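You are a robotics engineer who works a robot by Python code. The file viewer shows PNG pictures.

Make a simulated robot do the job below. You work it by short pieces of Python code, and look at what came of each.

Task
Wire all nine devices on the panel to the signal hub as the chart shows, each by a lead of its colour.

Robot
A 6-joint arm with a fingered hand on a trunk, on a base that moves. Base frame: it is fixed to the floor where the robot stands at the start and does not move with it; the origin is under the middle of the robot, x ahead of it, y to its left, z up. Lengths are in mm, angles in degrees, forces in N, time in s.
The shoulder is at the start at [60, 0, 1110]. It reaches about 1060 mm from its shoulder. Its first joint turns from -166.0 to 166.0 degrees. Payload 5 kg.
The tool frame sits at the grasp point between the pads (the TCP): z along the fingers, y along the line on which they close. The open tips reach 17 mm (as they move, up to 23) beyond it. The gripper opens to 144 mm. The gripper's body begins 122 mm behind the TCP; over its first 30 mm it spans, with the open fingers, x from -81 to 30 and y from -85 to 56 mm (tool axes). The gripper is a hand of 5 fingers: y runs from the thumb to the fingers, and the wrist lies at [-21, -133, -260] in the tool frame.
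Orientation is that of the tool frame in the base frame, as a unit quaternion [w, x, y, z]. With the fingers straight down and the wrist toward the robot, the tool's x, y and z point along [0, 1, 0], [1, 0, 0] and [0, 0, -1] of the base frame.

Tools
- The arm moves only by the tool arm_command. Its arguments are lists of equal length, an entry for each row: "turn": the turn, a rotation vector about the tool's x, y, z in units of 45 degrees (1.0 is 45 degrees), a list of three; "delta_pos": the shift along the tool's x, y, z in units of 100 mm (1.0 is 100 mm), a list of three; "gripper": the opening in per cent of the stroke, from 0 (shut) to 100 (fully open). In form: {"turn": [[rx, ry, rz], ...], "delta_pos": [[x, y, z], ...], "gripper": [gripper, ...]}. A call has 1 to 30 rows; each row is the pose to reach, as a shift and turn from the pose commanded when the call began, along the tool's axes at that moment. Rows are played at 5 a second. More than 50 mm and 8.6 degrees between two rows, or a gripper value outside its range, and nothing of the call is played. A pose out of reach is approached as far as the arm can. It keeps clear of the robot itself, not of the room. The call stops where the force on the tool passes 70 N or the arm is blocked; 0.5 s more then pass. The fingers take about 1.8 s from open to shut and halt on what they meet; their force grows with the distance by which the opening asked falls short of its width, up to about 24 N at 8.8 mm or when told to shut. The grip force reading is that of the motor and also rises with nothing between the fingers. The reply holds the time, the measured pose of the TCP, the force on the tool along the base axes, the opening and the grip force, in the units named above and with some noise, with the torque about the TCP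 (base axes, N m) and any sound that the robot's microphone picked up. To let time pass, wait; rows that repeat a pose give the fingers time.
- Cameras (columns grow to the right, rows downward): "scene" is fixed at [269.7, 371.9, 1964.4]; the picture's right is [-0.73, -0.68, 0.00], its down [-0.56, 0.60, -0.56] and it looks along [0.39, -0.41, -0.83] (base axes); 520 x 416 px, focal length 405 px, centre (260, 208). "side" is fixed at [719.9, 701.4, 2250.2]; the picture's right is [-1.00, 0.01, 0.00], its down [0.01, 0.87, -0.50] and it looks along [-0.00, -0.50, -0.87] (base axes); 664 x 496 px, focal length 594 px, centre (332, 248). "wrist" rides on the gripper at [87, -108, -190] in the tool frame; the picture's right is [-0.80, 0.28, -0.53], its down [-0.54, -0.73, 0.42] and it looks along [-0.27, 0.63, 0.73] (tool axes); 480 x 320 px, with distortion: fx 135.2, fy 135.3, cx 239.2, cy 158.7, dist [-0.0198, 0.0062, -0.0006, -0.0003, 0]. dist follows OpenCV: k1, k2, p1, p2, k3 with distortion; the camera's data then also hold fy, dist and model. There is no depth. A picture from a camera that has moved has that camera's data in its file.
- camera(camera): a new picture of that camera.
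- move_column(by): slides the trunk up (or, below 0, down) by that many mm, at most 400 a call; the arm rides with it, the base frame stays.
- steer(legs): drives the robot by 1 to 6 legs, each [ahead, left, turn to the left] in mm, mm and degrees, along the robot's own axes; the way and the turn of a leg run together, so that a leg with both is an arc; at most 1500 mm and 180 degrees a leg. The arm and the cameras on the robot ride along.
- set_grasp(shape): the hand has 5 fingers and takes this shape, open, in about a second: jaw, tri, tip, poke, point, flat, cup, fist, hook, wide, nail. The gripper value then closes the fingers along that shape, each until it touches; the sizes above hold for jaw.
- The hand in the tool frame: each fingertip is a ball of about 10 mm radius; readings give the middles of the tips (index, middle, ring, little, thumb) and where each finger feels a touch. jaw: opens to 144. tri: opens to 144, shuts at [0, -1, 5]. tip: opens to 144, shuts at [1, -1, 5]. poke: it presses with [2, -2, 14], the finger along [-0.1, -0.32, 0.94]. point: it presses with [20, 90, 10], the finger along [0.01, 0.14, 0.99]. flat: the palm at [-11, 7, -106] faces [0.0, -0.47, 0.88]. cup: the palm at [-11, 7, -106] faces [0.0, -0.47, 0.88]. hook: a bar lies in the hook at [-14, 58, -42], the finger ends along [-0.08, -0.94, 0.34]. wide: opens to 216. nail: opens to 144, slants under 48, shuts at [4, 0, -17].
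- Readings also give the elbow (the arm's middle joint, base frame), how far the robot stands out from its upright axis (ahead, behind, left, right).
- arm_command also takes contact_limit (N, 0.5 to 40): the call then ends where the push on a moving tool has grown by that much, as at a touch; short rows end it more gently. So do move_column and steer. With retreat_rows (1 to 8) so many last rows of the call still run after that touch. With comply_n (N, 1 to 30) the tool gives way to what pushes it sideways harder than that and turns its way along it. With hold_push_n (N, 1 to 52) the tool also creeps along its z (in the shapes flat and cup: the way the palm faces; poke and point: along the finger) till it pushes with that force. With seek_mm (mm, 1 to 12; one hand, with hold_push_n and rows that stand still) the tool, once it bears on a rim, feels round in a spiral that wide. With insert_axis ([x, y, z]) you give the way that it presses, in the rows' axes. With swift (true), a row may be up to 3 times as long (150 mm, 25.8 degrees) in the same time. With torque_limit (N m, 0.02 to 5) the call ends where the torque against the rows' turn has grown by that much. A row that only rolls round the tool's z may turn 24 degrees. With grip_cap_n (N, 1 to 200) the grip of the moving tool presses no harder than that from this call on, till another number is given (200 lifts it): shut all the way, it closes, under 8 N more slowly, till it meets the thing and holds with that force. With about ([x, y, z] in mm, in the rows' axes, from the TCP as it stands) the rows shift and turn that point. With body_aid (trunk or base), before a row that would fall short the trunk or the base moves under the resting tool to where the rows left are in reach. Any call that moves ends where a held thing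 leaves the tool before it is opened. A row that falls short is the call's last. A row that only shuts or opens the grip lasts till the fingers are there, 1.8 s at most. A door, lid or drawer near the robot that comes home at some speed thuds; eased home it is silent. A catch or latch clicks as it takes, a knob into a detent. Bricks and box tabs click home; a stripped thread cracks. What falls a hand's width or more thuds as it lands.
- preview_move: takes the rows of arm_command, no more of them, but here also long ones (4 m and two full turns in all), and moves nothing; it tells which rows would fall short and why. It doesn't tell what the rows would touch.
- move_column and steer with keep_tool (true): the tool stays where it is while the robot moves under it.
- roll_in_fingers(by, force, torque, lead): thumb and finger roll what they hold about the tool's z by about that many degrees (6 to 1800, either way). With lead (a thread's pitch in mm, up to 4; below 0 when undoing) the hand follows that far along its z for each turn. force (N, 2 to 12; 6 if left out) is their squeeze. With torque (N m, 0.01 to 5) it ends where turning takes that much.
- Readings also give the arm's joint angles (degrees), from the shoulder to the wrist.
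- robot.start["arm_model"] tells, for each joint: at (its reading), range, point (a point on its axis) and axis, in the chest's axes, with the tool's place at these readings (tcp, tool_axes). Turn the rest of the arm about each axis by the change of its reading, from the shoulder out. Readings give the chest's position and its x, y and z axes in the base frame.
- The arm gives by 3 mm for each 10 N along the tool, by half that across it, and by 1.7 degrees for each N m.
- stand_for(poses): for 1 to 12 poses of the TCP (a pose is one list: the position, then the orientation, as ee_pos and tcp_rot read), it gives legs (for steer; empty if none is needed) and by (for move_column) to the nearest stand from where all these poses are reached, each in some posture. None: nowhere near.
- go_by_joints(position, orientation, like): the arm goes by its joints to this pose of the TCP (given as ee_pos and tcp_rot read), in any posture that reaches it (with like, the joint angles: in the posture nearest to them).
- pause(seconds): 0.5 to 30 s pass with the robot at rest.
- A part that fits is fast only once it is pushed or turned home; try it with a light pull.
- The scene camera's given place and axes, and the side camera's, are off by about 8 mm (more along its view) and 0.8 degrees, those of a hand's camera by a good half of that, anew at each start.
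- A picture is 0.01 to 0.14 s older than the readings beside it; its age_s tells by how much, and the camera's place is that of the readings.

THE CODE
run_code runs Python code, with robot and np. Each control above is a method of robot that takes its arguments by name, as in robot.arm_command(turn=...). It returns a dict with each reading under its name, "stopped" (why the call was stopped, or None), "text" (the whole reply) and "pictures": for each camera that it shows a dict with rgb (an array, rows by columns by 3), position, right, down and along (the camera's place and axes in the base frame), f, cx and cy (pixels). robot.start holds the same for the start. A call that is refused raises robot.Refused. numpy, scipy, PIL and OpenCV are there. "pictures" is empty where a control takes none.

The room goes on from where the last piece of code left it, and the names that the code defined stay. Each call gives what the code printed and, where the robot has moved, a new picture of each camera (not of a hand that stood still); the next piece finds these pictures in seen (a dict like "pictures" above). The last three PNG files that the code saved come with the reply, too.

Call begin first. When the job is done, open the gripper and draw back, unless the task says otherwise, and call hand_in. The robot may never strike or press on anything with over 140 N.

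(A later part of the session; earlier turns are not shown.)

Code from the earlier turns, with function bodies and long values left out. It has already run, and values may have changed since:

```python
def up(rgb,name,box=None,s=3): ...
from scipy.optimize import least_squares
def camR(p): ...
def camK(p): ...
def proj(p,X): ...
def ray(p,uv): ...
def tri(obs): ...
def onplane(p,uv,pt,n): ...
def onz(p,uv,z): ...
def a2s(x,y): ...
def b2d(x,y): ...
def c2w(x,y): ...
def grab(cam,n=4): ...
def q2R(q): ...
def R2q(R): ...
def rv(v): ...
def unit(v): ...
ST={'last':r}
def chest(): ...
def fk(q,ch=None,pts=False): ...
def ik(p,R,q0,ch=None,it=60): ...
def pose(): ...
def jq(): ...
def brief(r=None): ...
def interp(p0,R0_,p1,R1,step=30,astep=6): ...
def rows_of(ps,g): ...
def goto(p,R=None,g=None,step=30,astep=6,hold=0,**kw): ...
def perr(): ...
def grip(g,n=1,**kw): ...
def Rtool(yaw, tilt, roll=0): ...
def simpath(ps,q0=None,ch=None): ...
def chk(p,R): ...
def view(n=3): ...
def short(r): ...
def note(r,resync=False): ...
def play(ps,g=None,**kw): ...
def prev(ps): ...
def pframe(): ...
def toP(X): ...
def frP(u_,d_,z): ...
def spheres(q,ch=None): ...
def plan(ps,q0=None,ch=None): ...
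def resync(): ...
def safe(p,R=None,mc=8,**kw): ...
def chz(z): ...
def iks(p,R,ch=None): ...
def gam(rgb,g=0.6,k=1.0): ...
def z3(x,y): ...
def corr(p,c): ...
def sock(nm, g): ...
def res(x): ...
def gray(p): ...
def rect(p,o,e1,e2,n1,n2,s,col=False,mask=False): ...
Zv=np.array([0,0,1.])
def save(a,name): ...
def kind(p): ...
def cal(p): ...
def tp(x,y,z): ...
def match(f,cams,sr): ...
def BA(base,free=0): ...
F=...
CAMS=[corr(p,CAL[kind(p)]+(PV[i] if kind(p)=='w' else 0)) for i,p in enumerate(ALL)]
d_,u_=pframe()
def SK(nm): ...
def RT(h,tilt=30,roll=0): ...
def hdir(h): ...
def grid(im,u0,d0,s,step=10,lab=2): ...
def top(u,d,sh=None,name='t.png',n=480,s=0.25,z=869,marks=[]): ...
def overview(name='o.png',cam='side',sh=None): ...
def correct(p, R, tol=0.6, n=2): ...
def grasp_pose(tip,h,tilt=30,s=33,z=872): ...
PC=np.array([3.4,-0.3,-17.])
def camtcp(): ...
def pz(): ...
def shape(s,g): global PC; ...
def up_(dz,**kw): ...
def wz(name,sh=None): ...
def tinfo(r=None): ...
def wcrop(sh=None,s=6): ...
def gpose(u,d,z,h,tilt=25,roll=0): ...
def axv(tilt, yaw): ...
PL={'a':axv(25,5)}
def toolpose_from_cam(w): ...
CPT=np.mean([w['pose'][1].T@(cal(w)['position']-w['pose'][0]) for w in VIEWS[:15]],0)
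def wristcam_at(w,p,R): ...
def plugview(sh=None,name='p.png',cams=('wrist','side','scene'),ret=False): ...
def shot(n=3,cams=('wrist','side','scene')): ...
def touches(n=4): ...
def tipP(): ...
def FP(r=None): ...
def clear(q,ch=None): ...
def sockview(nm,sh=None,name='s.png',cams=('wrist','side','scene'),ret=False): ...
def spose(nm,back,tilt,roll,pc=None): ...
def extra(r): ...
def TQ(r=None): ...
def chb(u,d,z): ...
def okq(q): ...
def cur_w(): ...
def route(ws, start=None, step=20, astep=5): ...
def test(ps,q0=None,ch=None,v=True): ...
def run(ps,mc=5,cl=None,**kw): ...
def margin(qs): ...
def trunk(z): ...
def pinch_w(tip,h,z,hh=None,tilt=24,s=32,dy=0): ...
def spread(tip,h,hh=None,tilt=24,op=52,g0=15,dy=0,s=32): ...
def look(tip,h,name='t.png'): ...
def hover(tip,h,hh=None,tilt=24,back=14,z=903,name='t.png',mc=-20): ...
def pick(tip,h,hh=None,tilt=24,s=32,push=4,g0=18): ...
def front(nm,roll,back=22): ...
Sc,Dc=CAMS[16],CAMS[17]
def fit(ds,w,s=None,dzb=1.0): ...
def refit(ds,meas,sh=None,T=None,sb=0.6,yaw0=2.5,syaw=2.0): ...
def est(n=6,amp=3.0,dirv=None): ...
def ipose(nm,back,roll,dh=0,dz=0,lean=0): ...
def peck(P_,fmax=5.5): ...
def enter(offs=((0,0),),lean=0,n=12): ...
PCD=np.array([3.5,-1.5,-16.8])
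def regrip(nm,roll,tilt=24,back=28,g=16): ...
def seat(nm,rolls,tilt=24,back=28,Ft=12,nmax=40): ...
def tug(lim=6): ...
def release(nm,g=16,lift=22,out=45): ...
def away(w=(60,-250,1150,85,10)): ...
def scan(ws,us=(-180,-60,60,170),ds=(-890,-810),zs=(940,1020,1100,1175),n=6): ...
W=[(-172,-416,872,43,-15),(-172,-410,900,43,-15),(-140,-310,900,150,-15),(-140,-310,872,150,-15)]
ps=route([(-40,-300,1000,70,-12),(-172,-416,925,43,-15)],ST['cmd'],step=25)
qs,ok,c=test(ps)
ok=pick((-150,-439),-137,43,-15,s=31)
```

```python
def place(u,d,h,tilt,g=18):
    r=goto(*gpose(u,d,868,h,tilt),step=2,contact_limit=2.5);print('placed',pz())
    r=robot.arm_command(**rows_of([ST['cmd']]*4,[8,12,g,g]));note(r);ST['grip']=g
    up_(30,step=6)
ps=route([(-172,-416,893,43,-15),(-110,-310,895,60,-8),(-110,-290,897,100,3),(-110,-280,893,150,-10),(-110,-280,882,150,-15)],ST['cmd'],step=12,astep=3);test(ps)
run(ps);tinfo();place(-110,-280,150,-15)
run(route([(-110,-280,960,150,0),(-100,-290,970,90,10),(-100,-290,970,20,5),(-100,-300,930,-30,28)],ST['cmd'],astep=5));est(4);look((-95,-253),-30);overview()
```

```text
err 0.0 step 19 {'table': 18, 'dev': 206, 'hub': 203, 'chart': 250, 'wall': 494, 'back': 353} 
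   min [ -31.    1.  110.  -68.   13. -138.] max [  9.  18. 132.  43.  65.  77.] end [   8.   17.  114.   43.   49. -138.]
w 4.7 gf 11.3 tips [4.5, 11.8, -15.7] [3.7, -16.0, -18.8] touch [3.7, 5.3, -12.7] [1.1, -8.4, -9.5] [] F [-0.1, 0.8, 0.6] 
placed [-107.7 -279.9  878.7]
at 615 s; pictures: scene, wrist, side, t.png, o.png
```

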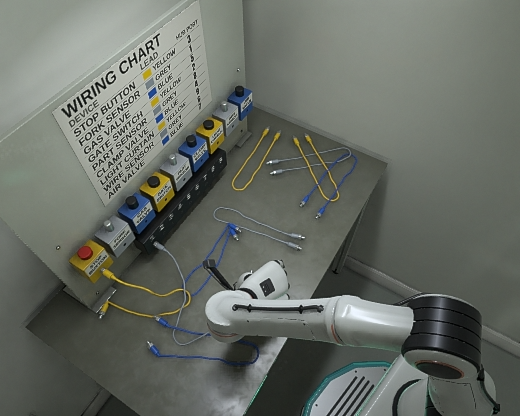

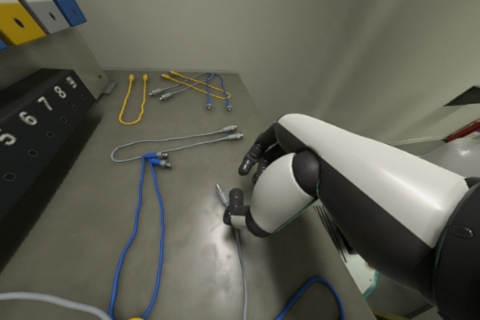

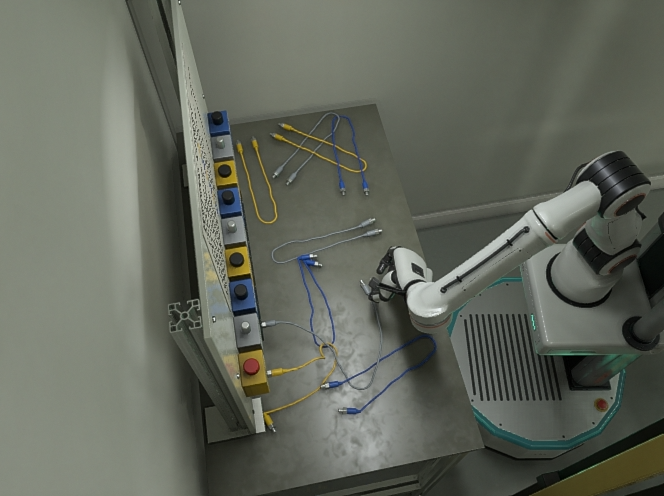

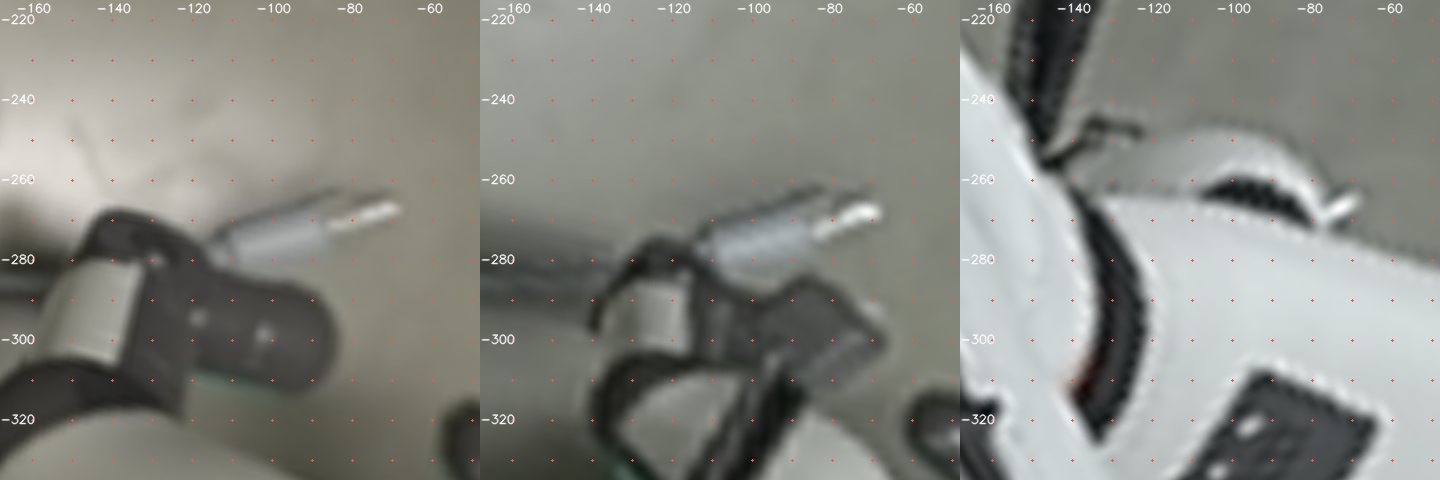

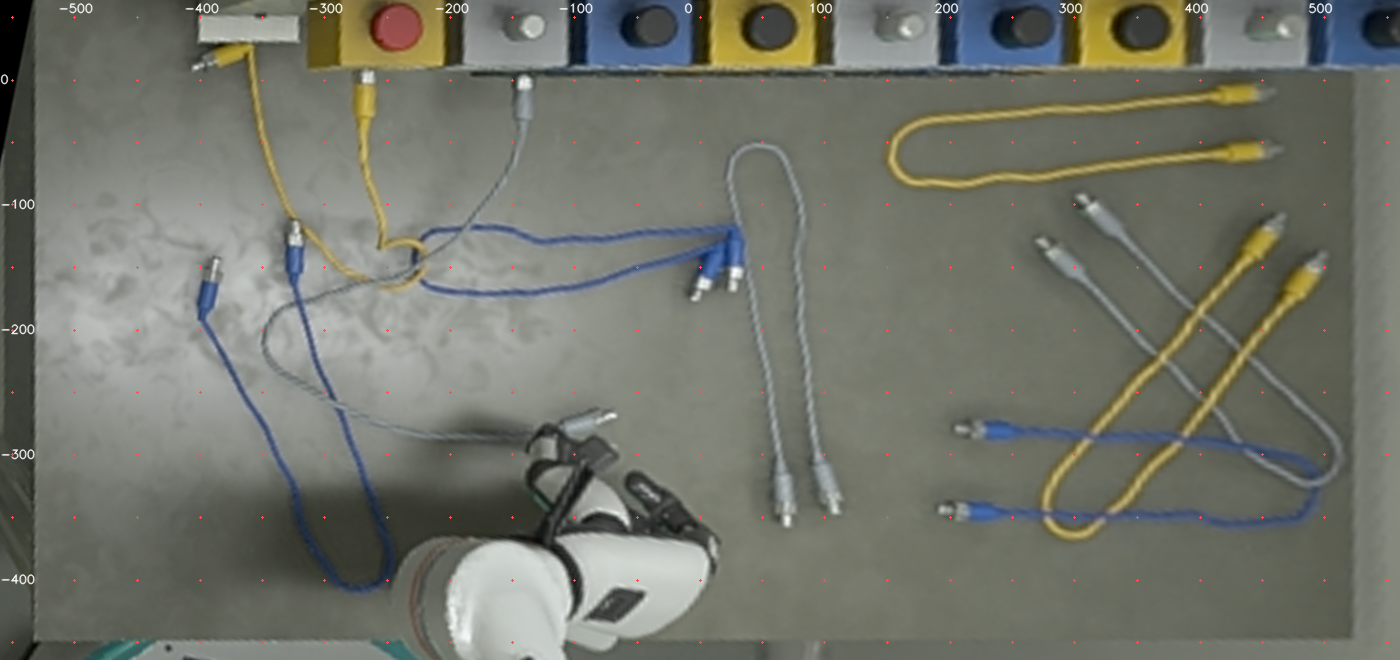

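```python
test(route([(-99,-276,872,-73,30),(-99,-276,920,-73,30),(-200,-200,1030,-25,28),(-246,-100,1050,0,22,10),(-246,-22,1044,0,15,10)],ST['cmd']))
hover((-68,-266.5),-73,tilt=30)
```

```text
err 15.9 step 28 {'table': 8, 'dev': 25, 'hub': 62, 'chart': 32, 'wall': 595, 'back': 135} 
   min [-31.  21.   2. -76.  87.  60.] max [-20.  70. 107. -59. 124. 151.] end [-24.  70.   2. -72. 124.  60.]
at 620 s; pictures: scene, wrist, side, t.png
```

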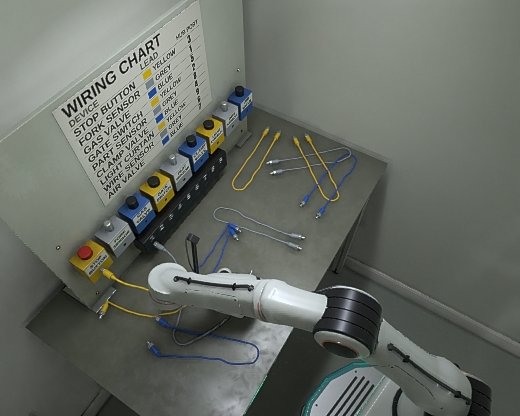

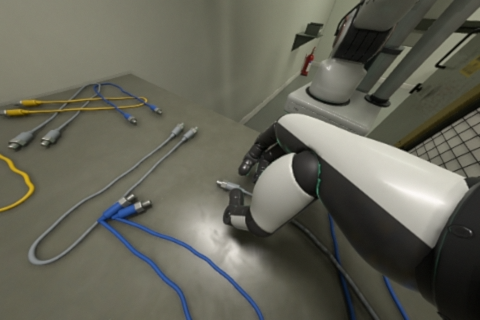

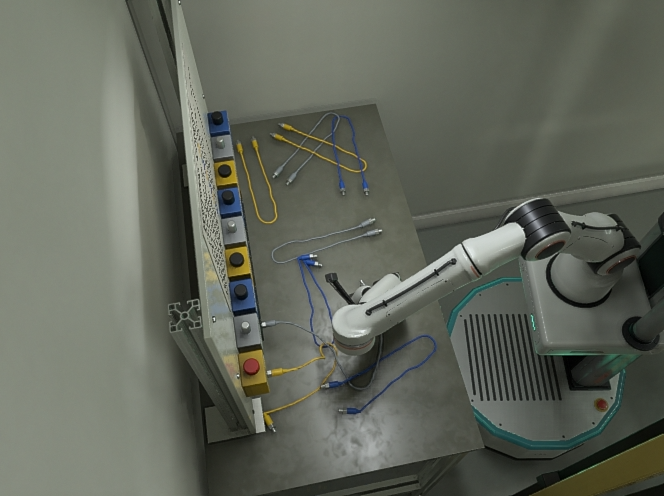

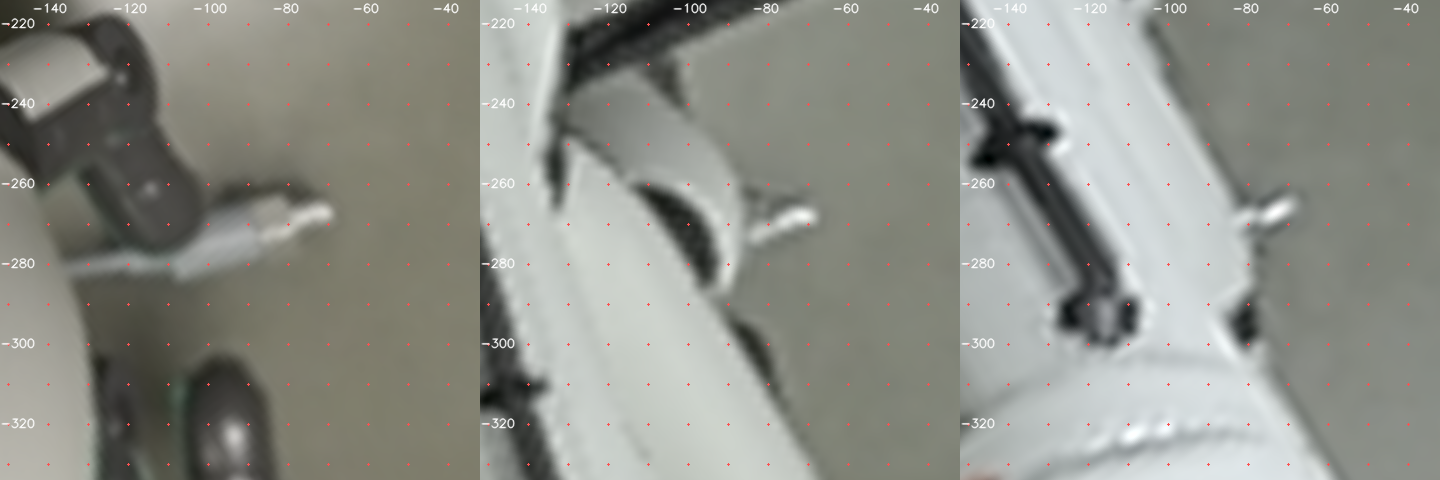

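```python
def front(nm,roll,back=22):
    safe(*ipose(nm,back,roll),step=10,hold=1,mc=0);est(8,4,-d_);goto(*ipose(nm,back,roll),hold=1)
    ST['T']=touches(3);ST['tgt']=(nm,roll);print('touch',np.round(ST['T'],1).tolist(),'w',ST['last']['gripper_width']);brief()
    sh=shot(6);plugview()
if pick((-69,-266),-74,tilt=30,s=33):
    sh=shot();plugview(cams=('wrist',),name='p0.png')
    run(route([(-101,-275,920,-74,30),(-150,-240,970,-45,30)],ST['cmd'],step=12,astep=4));tinfo()
    trunk(1160)
    run(route([(-150,-240,970,-45,30),(-210,-190,1030,-15,28,5),(-246,-110,1050,0,26,15)],ST['cmd'],step=12,astep=4));tinfo()
    front('d2',20)
```

```text
down [[-2.9, 17.4, -6.8], None, None, None, [-3.6, -19.1, -5.8]] [-101.  -274.1  871.8]
w 9.4 gf 6.7 tips [5.6, 13.2, -15.8] [3.4, -18.0, -18.8] touch [3.9, 4.5, -14.8] [0.8, -11.6, -13.3] [] F [0.25, 0.0, 3.04] 
w 6.3 gf 10.7 tips [6.3, 11.3, -15.9] [3.8, -16.7, -18.5] touch [3.9, 5.3, -14.3] [3.2, -7.4, -14.7] [] F [0.18, -0.15, -0.02] 
w 5.5 gf 10.5 tips [5.0, 12.1, -15.0] [3.8, -16.7, -18.5] touch [3.6, 5.6, -14.6] [4.2, -8.1, -15.1] [] F [-0.8, 0.6, -0.6] 
w 5.4 gf 11.0 tips [5.0, 11.9, -16.2] [3.8, -16.7, -18.5] touch [4.3, 5.4, -14.5] [3.1, -8.4, -15.5] [] F [-0.5, 0.0, 0.0] 
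touch [[4.1, 5.2, -14.0], [3.2, -8.0, -13.9]] w 5.4
t 652.7 p [812.0, 226.6, 1030.6] F [-0.3, 0.0, 0.0] w 5.4 gf 10.9 q [-22.9, 41.0, 0.0, 70.6, -47.4, 64.5, 116.1]  {'mean force': [0.13, -0.37, -0.31], 'touch': [[3.6, 4.7, -14.1], None, None, None, [3.8, -8.8, -14.5]]}
at 653 s; pictures: scene, wrist, side, p0.png, p.png
```

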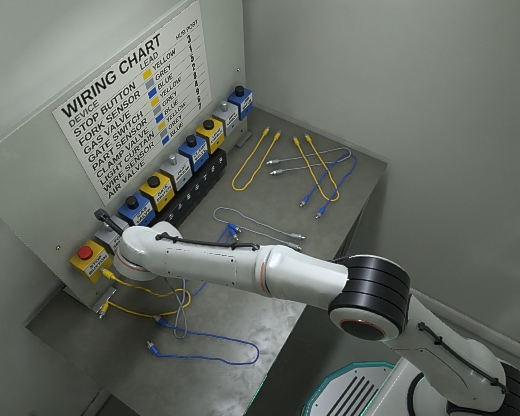

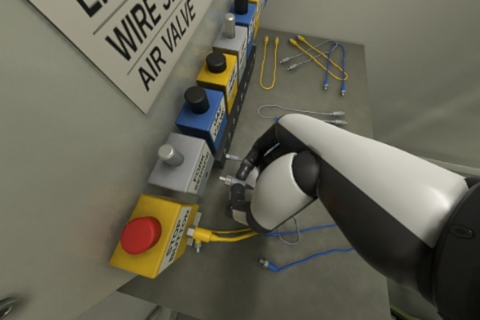

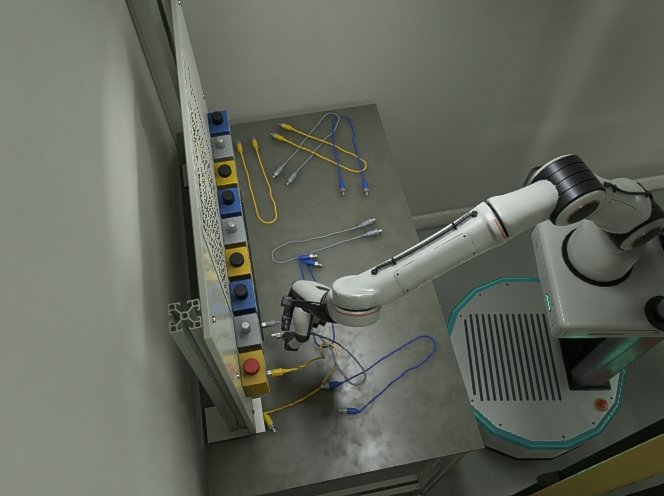

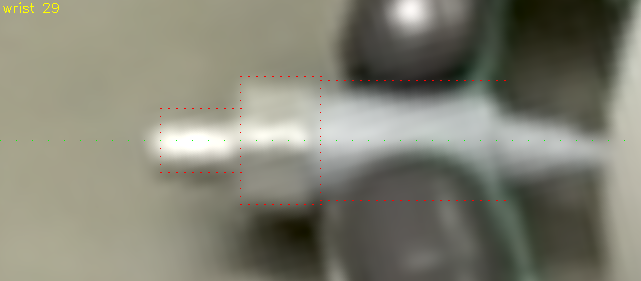

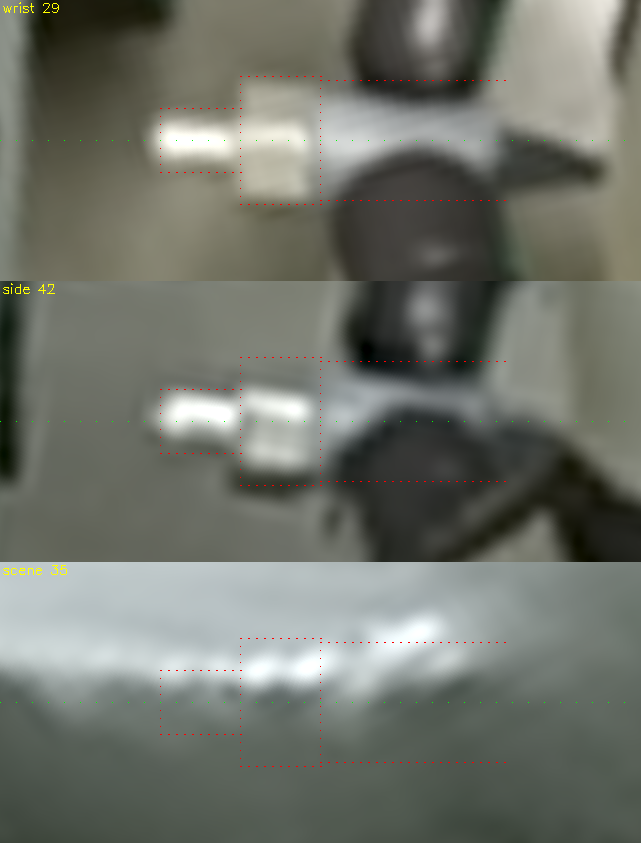

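```python
def fit(ds,w,s=None,dzb=0.7,sc=None,**kw):
    m={'wrist':w}
    if s: m['side']=s
    if sc: m['scene']=sc
    refit(ds,m,T=ST['T']+np.cross(PL['a'],[0,1,0])*dzb,**kw)
    nm,roll=ST['tgt'];p,R=ipose(nm,-5,roll);q,e=ik(p,R,jq());c=clear(q);print('cam at 5 deep',toP(p+R@CPT),{k:round(v) for k,v in c.items()},round(e,1))
    if min(c.values())<4 or e>1: raise RuntimeError('too tight')
def pattern(roll,n=13):
    # search offsets, longest along the wrist camera's line of sight
    a=np.radians(roll-29);e1=np.array([np.sin(a),np.cos(a)]);e2=np.array([np.cos(a),-np.sin(a)])
    pts=[(0,0),(1.4,0),(-1.4,0),(0.7,1.2),(0.7,-1.2),(-0.7,1.2),(-0.7,-1.2),(2.8,0),(-2.8,0),(2.1,1.2),(2.1,-1.2),(-2.1,1.2),(-2.1,-1.2)]
    return [tuple(np.round(x*e1+y*e2,2).tolist()) for x,y in pts[:n]]
fit(-1.0,[(5,-0.1),(15,-0.6),(38,-1.6)],[(5,0.3),(15,-1.0)],yaw0=1.0)
hit=enter(pattern(20))
```

```text
dy,dz [0.6 0.6] bias [-0.1 -0. ] tip [31.8 -2.5  2.6] tilt 27.3 yaw 1.3
cam at 5 deep [-279.3  -33.6 1256.8] {'table': 171, 'dev': 21, 'hub': 63, 'chart': 61, 'wall': 671, 'back': 164} 0.0
est [-0.8 -0.   0.5]
(0.0, 0.0) k 6.0 span 5.4 [-0.1  0.1  0.3  1.   1.6  1.8  1.9  3.2  3.8  4.6  4.7  4.1  8.6] [-1.1 -8.6 -0.4] 5.4
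hit True [-246.9    4.3 1042.1]
w 5.4 gf 24.0 tips [4.6, 11.9, -16.3] [3.6, -16.5, -18.2] touch [3.0, 5.2, -11.2] [5.0, -7.9, -10.4] [] F [-8.64, -0.52, -0.37]
at 673 s; pictures: scene, wrist, side, s.png
```

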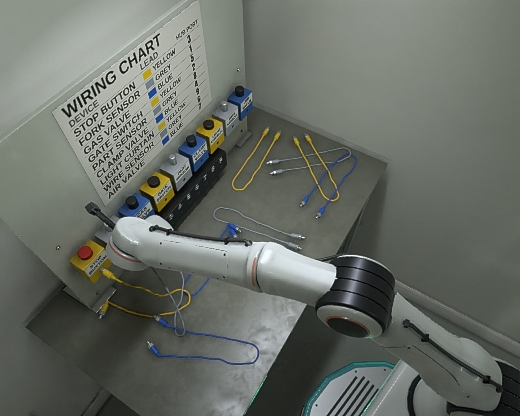

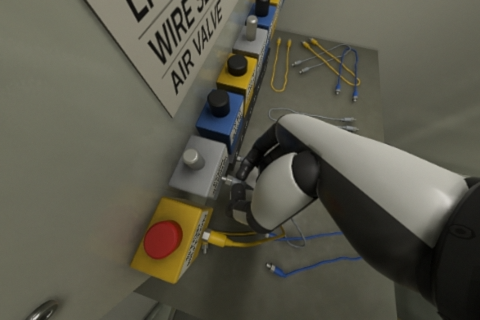

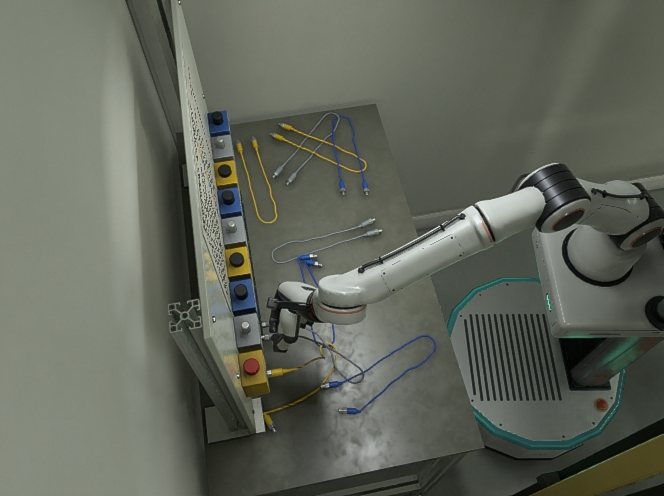

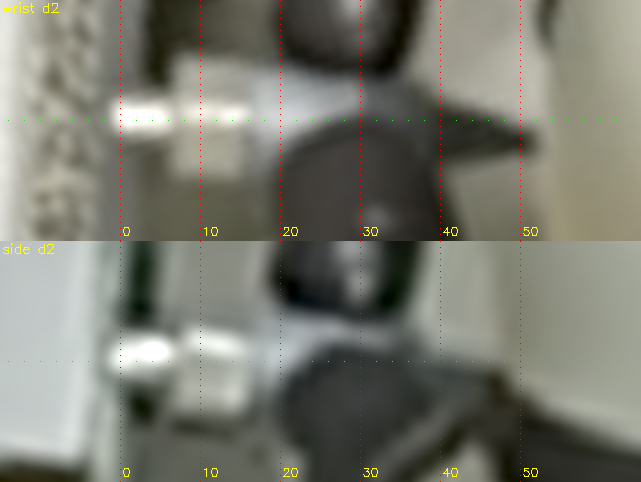

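```python
def seat(nm,rolls,tilt=24,back=28,Ft=12,nmax=45):
    o=np.zeros(3);snap=None;log=[]
    def P_(roll):
        R=RT(0,tilt,roll);return SK(nm)-d_*back+u_*o[0]+d_*o[1]+Zv*o[2]-R@PCD,R
    f=FP();i=0;roll=rolls[0];seq=list(rolls[1:])+list(rolls[-2::-1]);firm=0
    for it in range(nmax):
        o[0]+=np.clip(0.12*f[0],-.6,.6);o[2]+=np.clip(0.12*f[2],-.6,.6);o[1]+=np.clip((Ft+f[1])*0.25,-1,1.3)
        if it>=3: roll=seq[i%len(seq)];i+=1
        r=goto(*P_(roll),astep=3,hold=2);f=FP();log.append('%d:%.1f/%.0f'%(roll,o[1],-f[1]))
        if 'heard' in r: log.append(str(r['heard']).upper());snap=it if snap is None else snap
        if r['stopped'] or short(r) or np.linalg.norm(f)>24 or r['gripper_width']<4 or o[1]>16: print('ABORT',r['stopped'],f);break
        if snap is not None and it>snap and -f[1]>10: firm+=1
        if snap is not None and roll==rolls[0] and (firm>=2 or it>=snap+6): break
    print(' '.join(log));print('o',o,'F',f,'w',r['gripper_width'])
    ST['P_']=(P_,o,roll);return snap is not None
def finish(nm,rolls,tilt=24):
    if regrip(nm,rolls[0],tilt) and seat(nm,rolls,tilt) and tug():
        release(nm);DONE.append(nm);print('DONE',DONE);return True
    sh=shot();sockview(nm,cams=('wrist','side'));print('NOT finished');return False
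DONE=['d1','h1']
finish('d2',[20,30,40])
```

```text
pre [0.5 0.3 0.3] None w 8.0 gf 23.7 tips [4.9, 11.1, -16.1] [3.9, -16.5, -19.1] touch [4.8, 6.1, -16.0] [1.5, -7.6, -17.4] [] F [-0.26, -0.49, 0.01] 
20:1.3/5 20:2.6/6 20:3.9/10 30:4.5/10 40:5.1/11 30:5.3/10 20:5.9/12 30:5.9/10 40:6.5/12 30:6.4/12 20:6.4/12 30:6.4/8 40:7.4/10 30:7.9/11 20:8.2/7 SNAP 30:9.4/9 40:10.1/10 30:10.7/17 20:9.7/12
o [1.5 9.7 1.9] F [ -0.1 -11.9   1.4] w 7.9
tug held 6.4 N at 6.9 mm, push again -9.8
DONE ['d1', 'h1', 'd2']
at 719 s; pictures: scene, wrist, side, s.png
```

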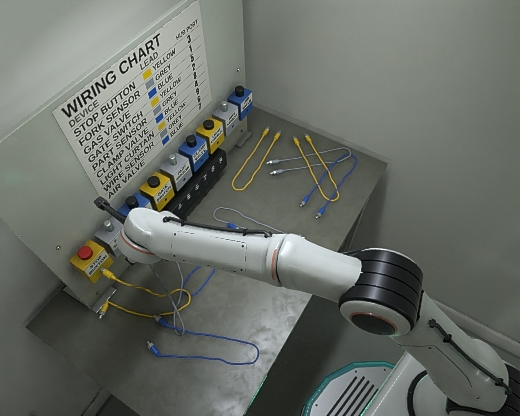

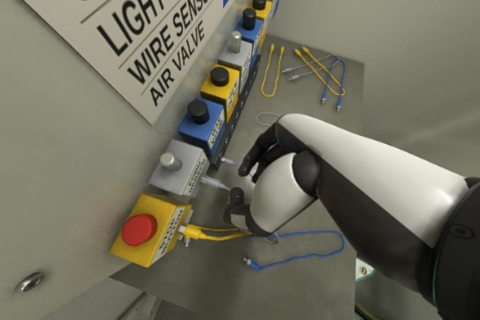

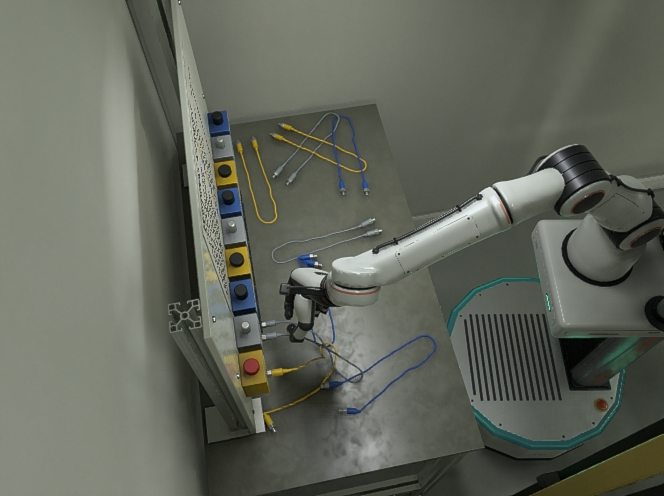

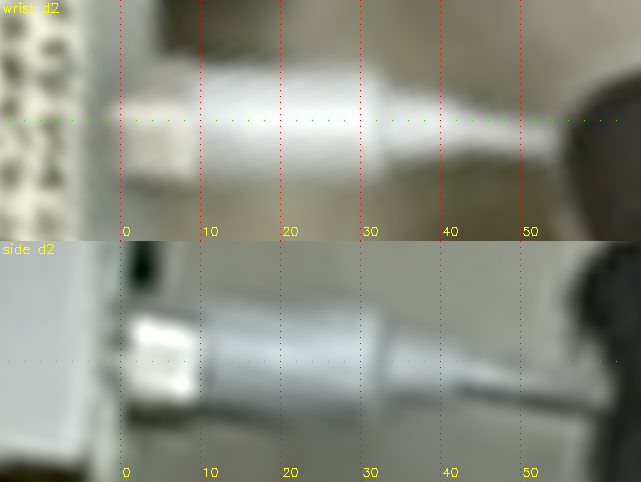

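```python
c=pz();run(route([(c[0]+20,-170,1130,10,22,15),(-200,-300,1130,70,5,0)],ST['cmd'],step=25,astep=6),mc=0)
sh=shot();overview();up(gam(sh['wrist']['rgb'],.8),'b.png',(60,40,300,280),4);up(gam(sh['scene']['rgb'],.8),'a.png',(60,200,280,416),4)
```

```text
at 723 s; pictures: scene, wrist, side, o.png, b.png, a.png
```

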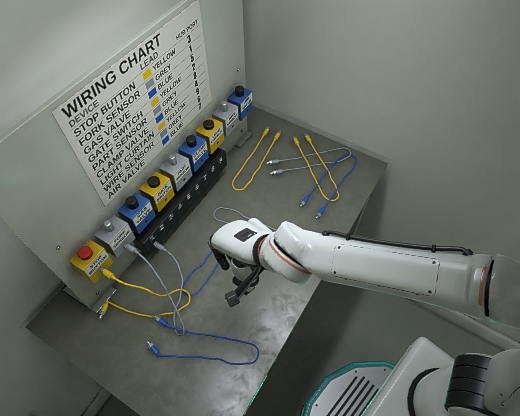

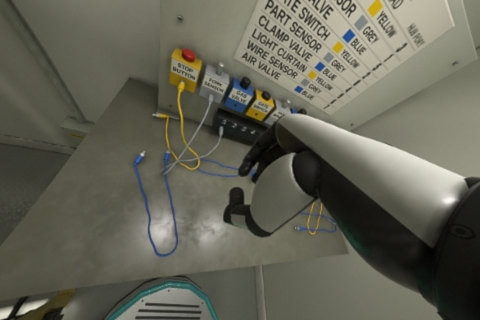

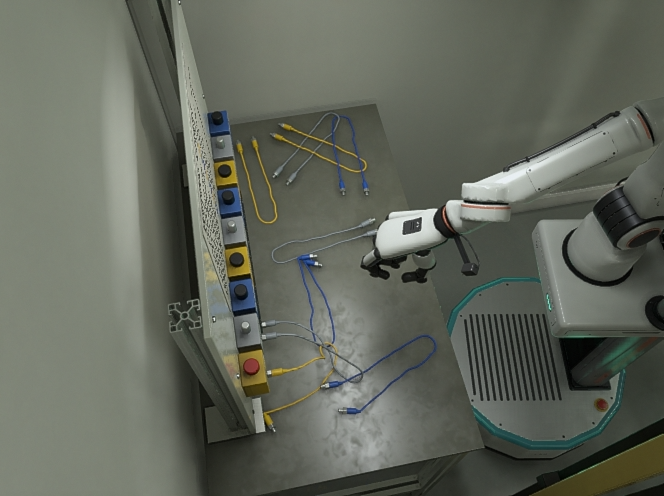

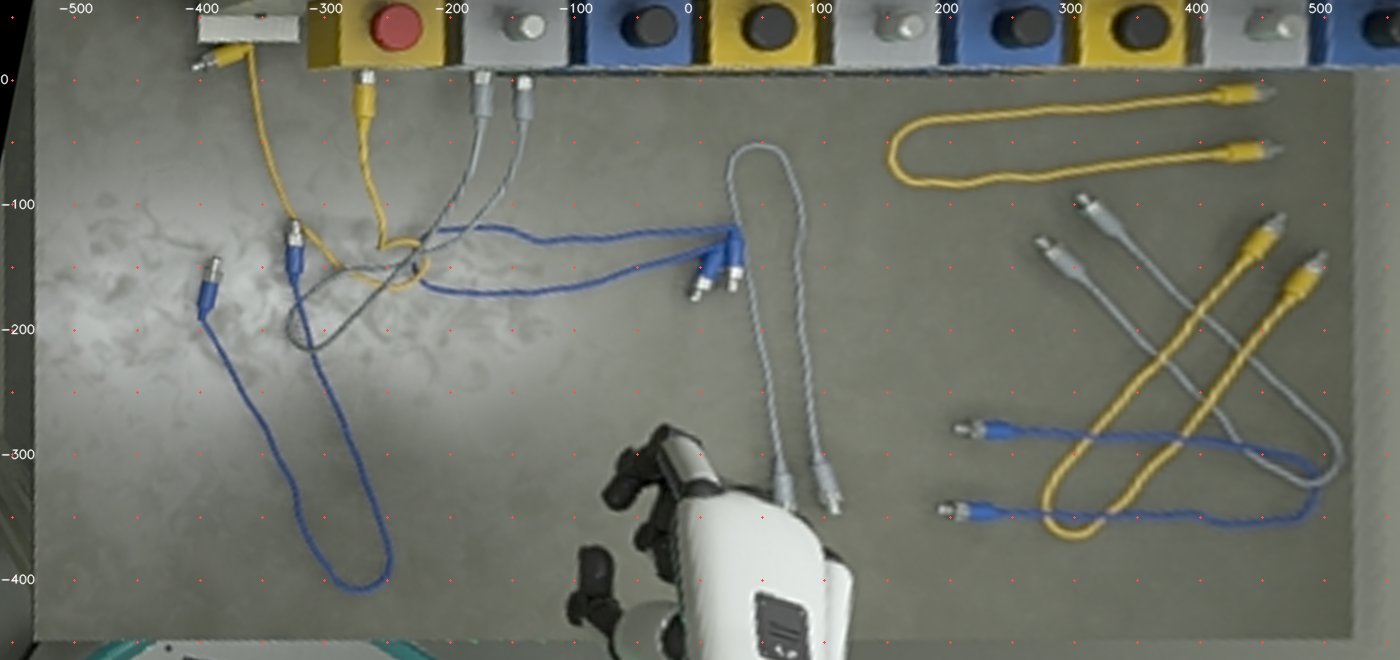

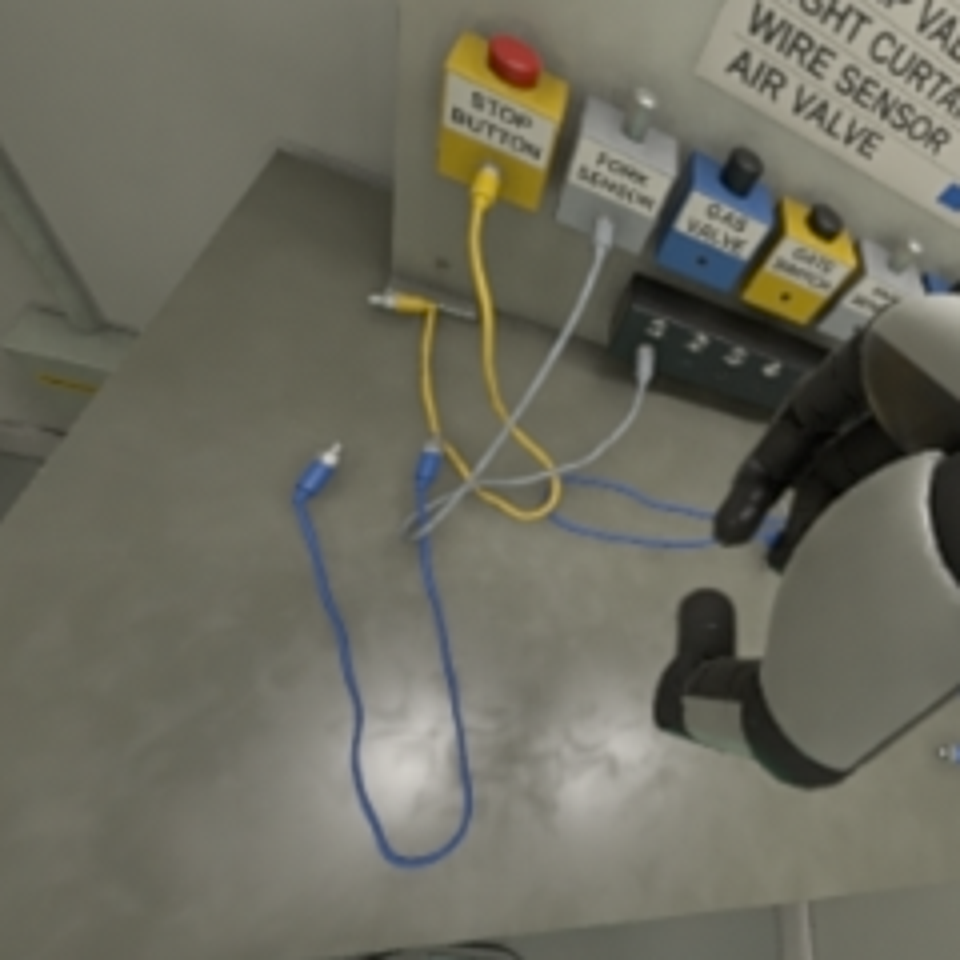

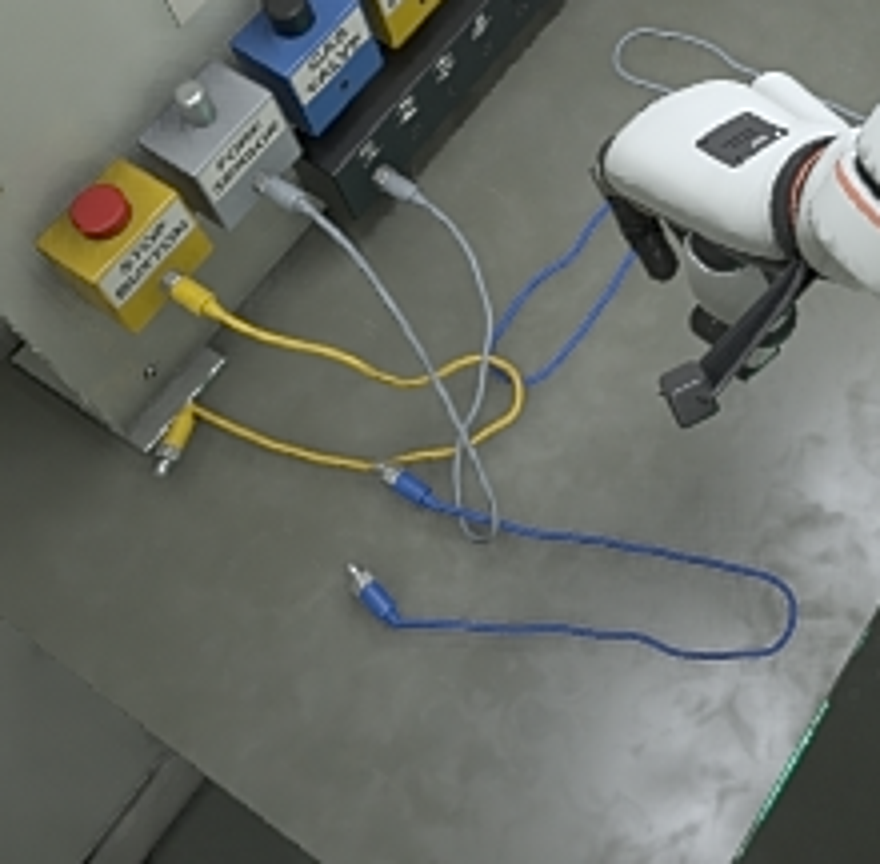

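```python
def base_to(u,d,z=None):
    x,y,h=ST['last']['robot x, y, heading'];t=frP(u,d,0)[:2]-[x,y];a=np.radians(h)
    leg=[float(t[0]*np.cos(a)+t[1]*np.sin(a)),float(-t[0]*np.sin(a)+t[1]*np.cos(a)),0.]
    r=note(robot.steer(legs=[leg],keep_tool=True),True);x,y,h=r['robot x, y, heading'];print('base',toP(np.array([x,y,0])),h,r['stopped'] or '',extra(r))
    if z: trunk(z)
def camcheck(sh=None):
    # fit the wrist camera's pose to the panel's known patches; returns how far the tracked pose is off at the TCP
    sh=sh or ST['shot'];w=wristcam_at(sh['wrist'],*sh['cmd']);cams=CAMS[:15]+[w];X=[];U=[]
    for f in F:
        if f['t'] in('plug','cab'): continue
        o=match(f,cams,5)
        if 15 in o and len(o)>3:
            ob=[(cams[i],uv) for i,uv in o.items() if i!=15];Xi,e=tri(ob)
            if max(e)<0.8: X.append(Xi);U.append(o[15])
    X=np.array(X);U=np.array(U)
    s=least_squares(lambda t:(proj(w,X-t)-U).ravel(),np.zeros(3),loss='soft_l1',f_scale=.2)
    return len(X),np.array([s.x@u_,s.x@d_,s.x[2]]),round(float(np.median(np.abs(s.fun))),2)
safe(*gpose(-160,-190,1130,60,12),hold=1);est(8);sh=shot();print(camcheck())
base_to(-178,-818);est(8);sh=shot();print(camcheck());print(ST['last']['stands out'])
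```

```text
(27, array([-0.4,  1. , -0.8]), 0.04)
base [-180.4 -818.6    0. ] -0.0  {}
(26, array([ 0. ,  0.3, -0.2]), 0.04)
[700.0, 319.0, 319.0, 319.0]
at 736 s; pictures: scene, wrist, side
```

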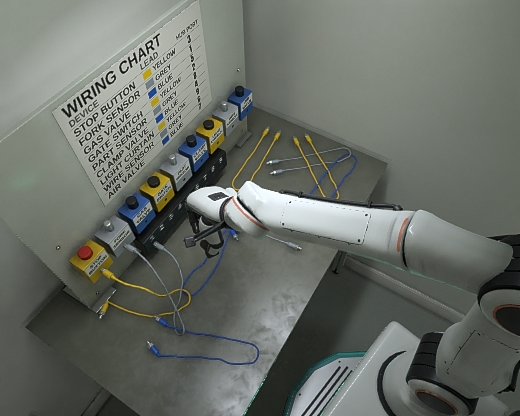

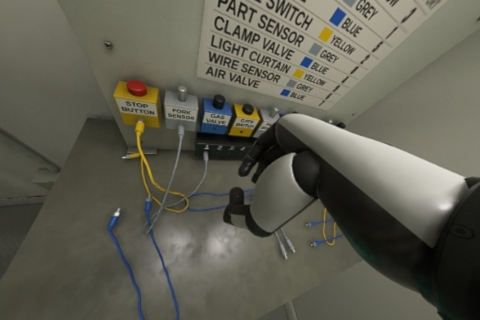

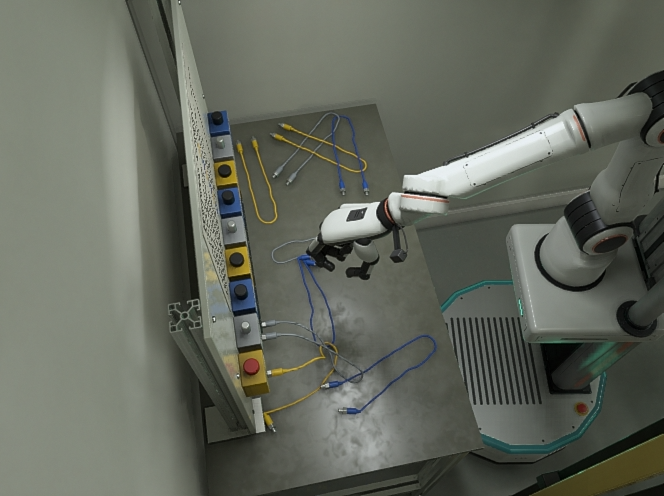

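```python
print('fence foot',toP(onz(CAMS[11],z3(15,790),0)),toP(onz(CAMS[15],c2w(30,930),0)))
for z in (1000,1200,1400): print(z,toP(onz(Dc,(560,490),z)),toP(onz(Dc,(660,442),z)))
W=[(-300,-260,1100,25,15),(-430,-180,1000,5,24),(-440,-100,930,0,28),(-420,-50,900,-5,30),(-354,-25,890,-5,30),(-354,-25,872,-5,30),(-430,-110,872,0,30)]
test(route(W,ST['cmd']))
top(-360,-20,n=400,s=0.35,z=864.5)
```

```text
fence foot [-1111.1  -539.5     0. ] [-639.8 -549.8    0. ]
1000 [-658.9 -530.8 1000. ] [-612.4 -766.8 1000. ]
1200 [-670.3 -454.4 1200. ] [-631.3 -652.7 1200. ]
1400 [-681.8 -378.1 1400. ] [-650.2 -538.6 1400. ]
err 0.0 step 14 {'table': 8, 'dev': 63, 'hub': 97, 'chart': 61, 'wall': 619, 'back': 161} 
   min [-51.  -3.  59. -74.  33.  54.] max [-14.  63. 122. -36.  86. 149.] end [-49.  56.  77. -74.  76. 149.]
at 736 s; pictures: t.png
```

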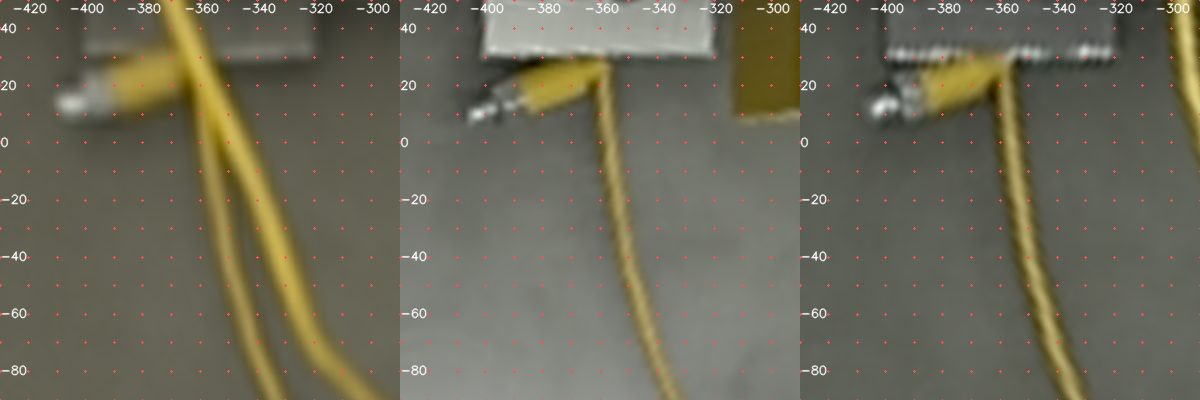

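```python
grip(11)
run(route([(-300,-260,1100,25,15),(-430,-180,1000,5,24),(-440,-100,930,0,28),(-420,-45,900,-3,30)],ST['cmd'],step=20))
r=goto(*gpose(-353.5,-20,888,-3,30),step=5,contact_limit=5);print(r['stopped'],FP())
if not r['stopped']:
    est(4);goto(*gpose(-353.5,-20,882,-3,30))
    r=goto(*gpose(-353.5,-20,866,-3,30),step=2,contact_limit=3);print(pz(),r.get('touch'))
    R=ST['cmd'][1];r=grip(0,3,grip_cap_n=7,hold_push_n=4,insert_axis=(R.T@[0,0,-1]).tolist());ST['cmd']=pose();tinfo();print(pz())
sh=shot();wz('a.png')
```

```text
None [0.4 0.1 0.6]
[-354.5  -21.7  872.4] [None, None, None, None, [-4.3, -21.8, -7.4]]
w 0.3 gf 6.8 tips [4.7, 7.7, -14.9] [4.0, -10.9, -16.7] touch None [-3.0, -10.5, -6.5] [] F [-1.07, -0.04, 3.42] 
[-352.9  -20.6  872. ]
at 754 s; pictures: scene, wrist, side, a.png
```

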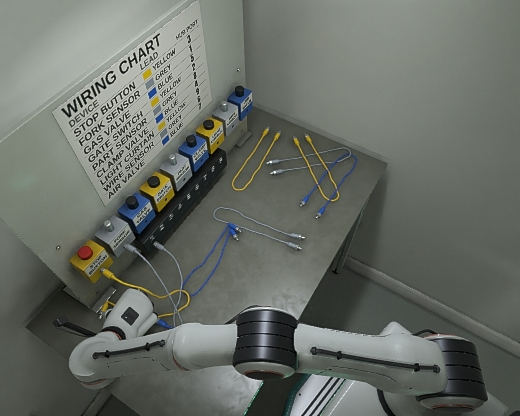

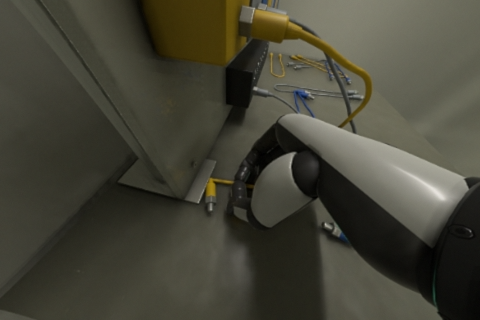

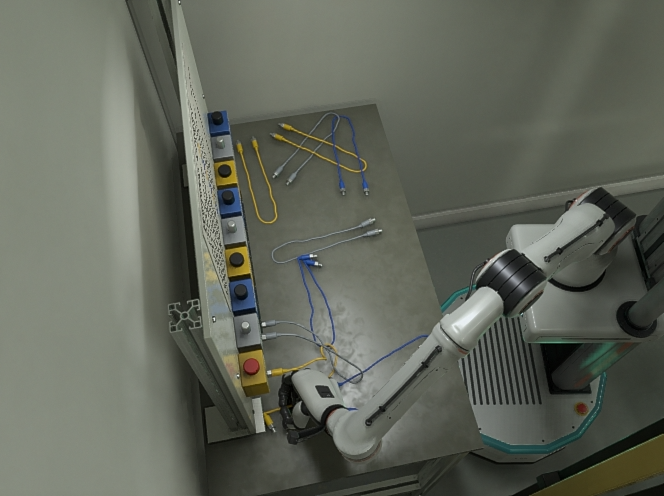

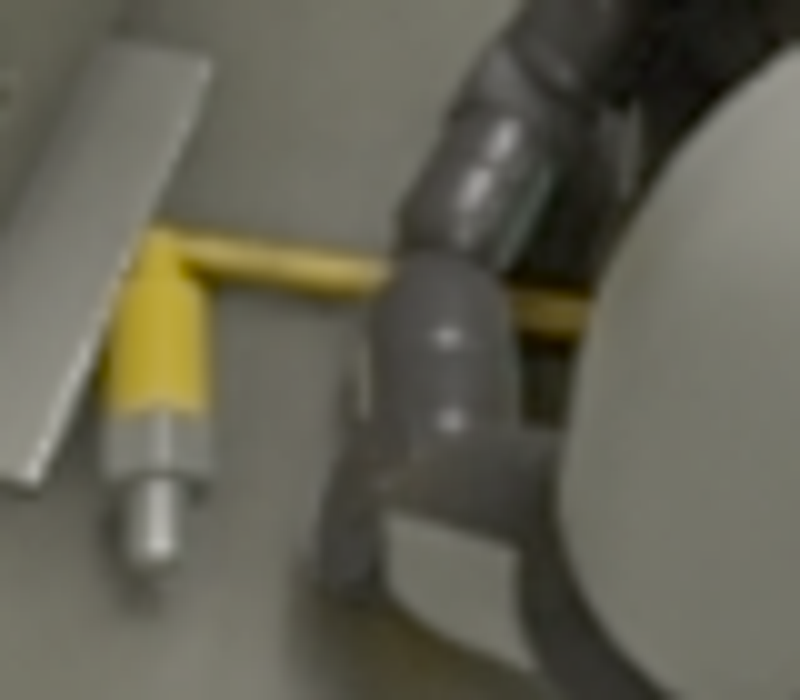

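```python
up_(0.8);z=toP(ST['cmd'][0]+ST['cmd'][1]@PC)[2]
for u,d in [(-385,-35),(-415,-55),(-440,-80)]:
    r=goto(*gpose(u,d,z,-3,30),step=5,hold=1);print(FP(),r.get('touch'),r['stopped'])
grip(12);up_(35,step=8);goto(*gpose(-450,-110,915,-3,30),hold=1);est(4);sh=shot();sh['wrist']=wristcam_at(sh['wrist'],*sh['cmd']);top(-400,-50,n=400,s=0.4)
```

```text
[-0.2  1.   3.9] [None, None, None, None, [-2.8, -9.8, -7.6]] None
[0.4 0.8 2.4] [None, None, None, None, [-3.1, -9.5, -5.9]] None
[-0.1  0.8  4.9] [None, None, None, None, [-3.7, -8.6, -5.6]] None
at 767 s; pictures: scene, wrist, side, t.png
```

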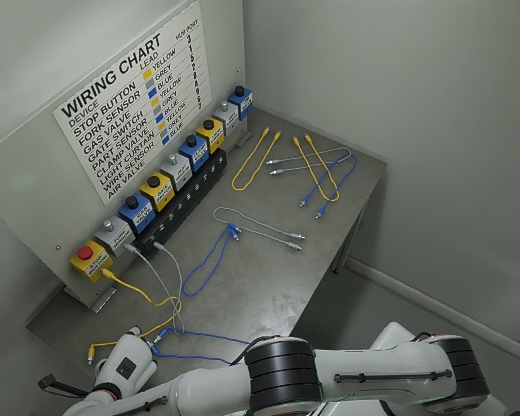

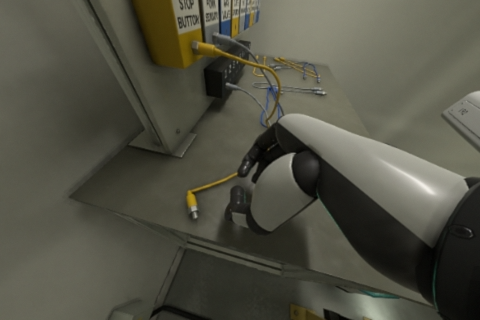

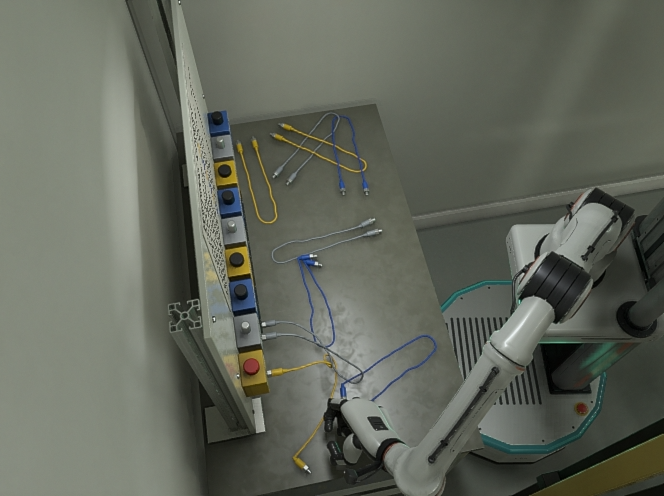

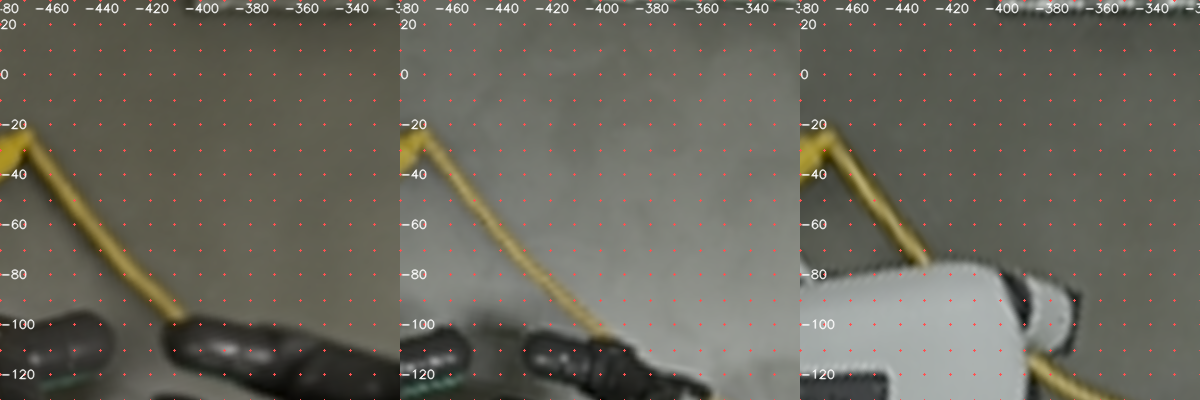

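```python
run(route([(-450,-150,1000,5,24),(-330,-280,1080,50,10),(-200,-300,1100,80,5)],ST['cmd'],step=25))
sh=shot();overview();top(-480,-45,n=400,s=0.3);up(gam(sh['scene']['rgb'],.8),'a.png',(60,200,280,416),4)
```

```text
err 0.0 step 18 {'table': 71, 'dev': 137, 'hub': 224, 'chart': 161, 'wall': 636, 'back': 260} 
   min [-51. -16.  76. -73.  27.  12.] max [-12.  51. 135. -14.  84. 141.] end [-12. -16. 135. -14.  27.  12.]
Traceback (most recent call last):
  File "code77", line 2, in <module>
    run(route([(-450,-150,1000,5,24),(-330,-280,1080,50,10),(-200,-300,1100,80,5)],ST['cmd'],step=25))
    ~~~^^^^^^^^^^^^^^^^^^^^^^^^^^^^^^^^^^^^^^^^^^^^^^^^^^^^^^^^^^^^^^^^^^^^^^^^^^^^^^^^^^^^^^^^^^^^^^^
  File "code48", line 19, in run
    if not ok or min(c.values())<mc: test(ps);raise RuntimeError('plan fails')
                                              ^^^^^^^^^^^^^^^^^^^^^^^^^^^^^^^^
RuntimeError: plan fails
at 767 s; pictures: none, as the robot has not moved
```

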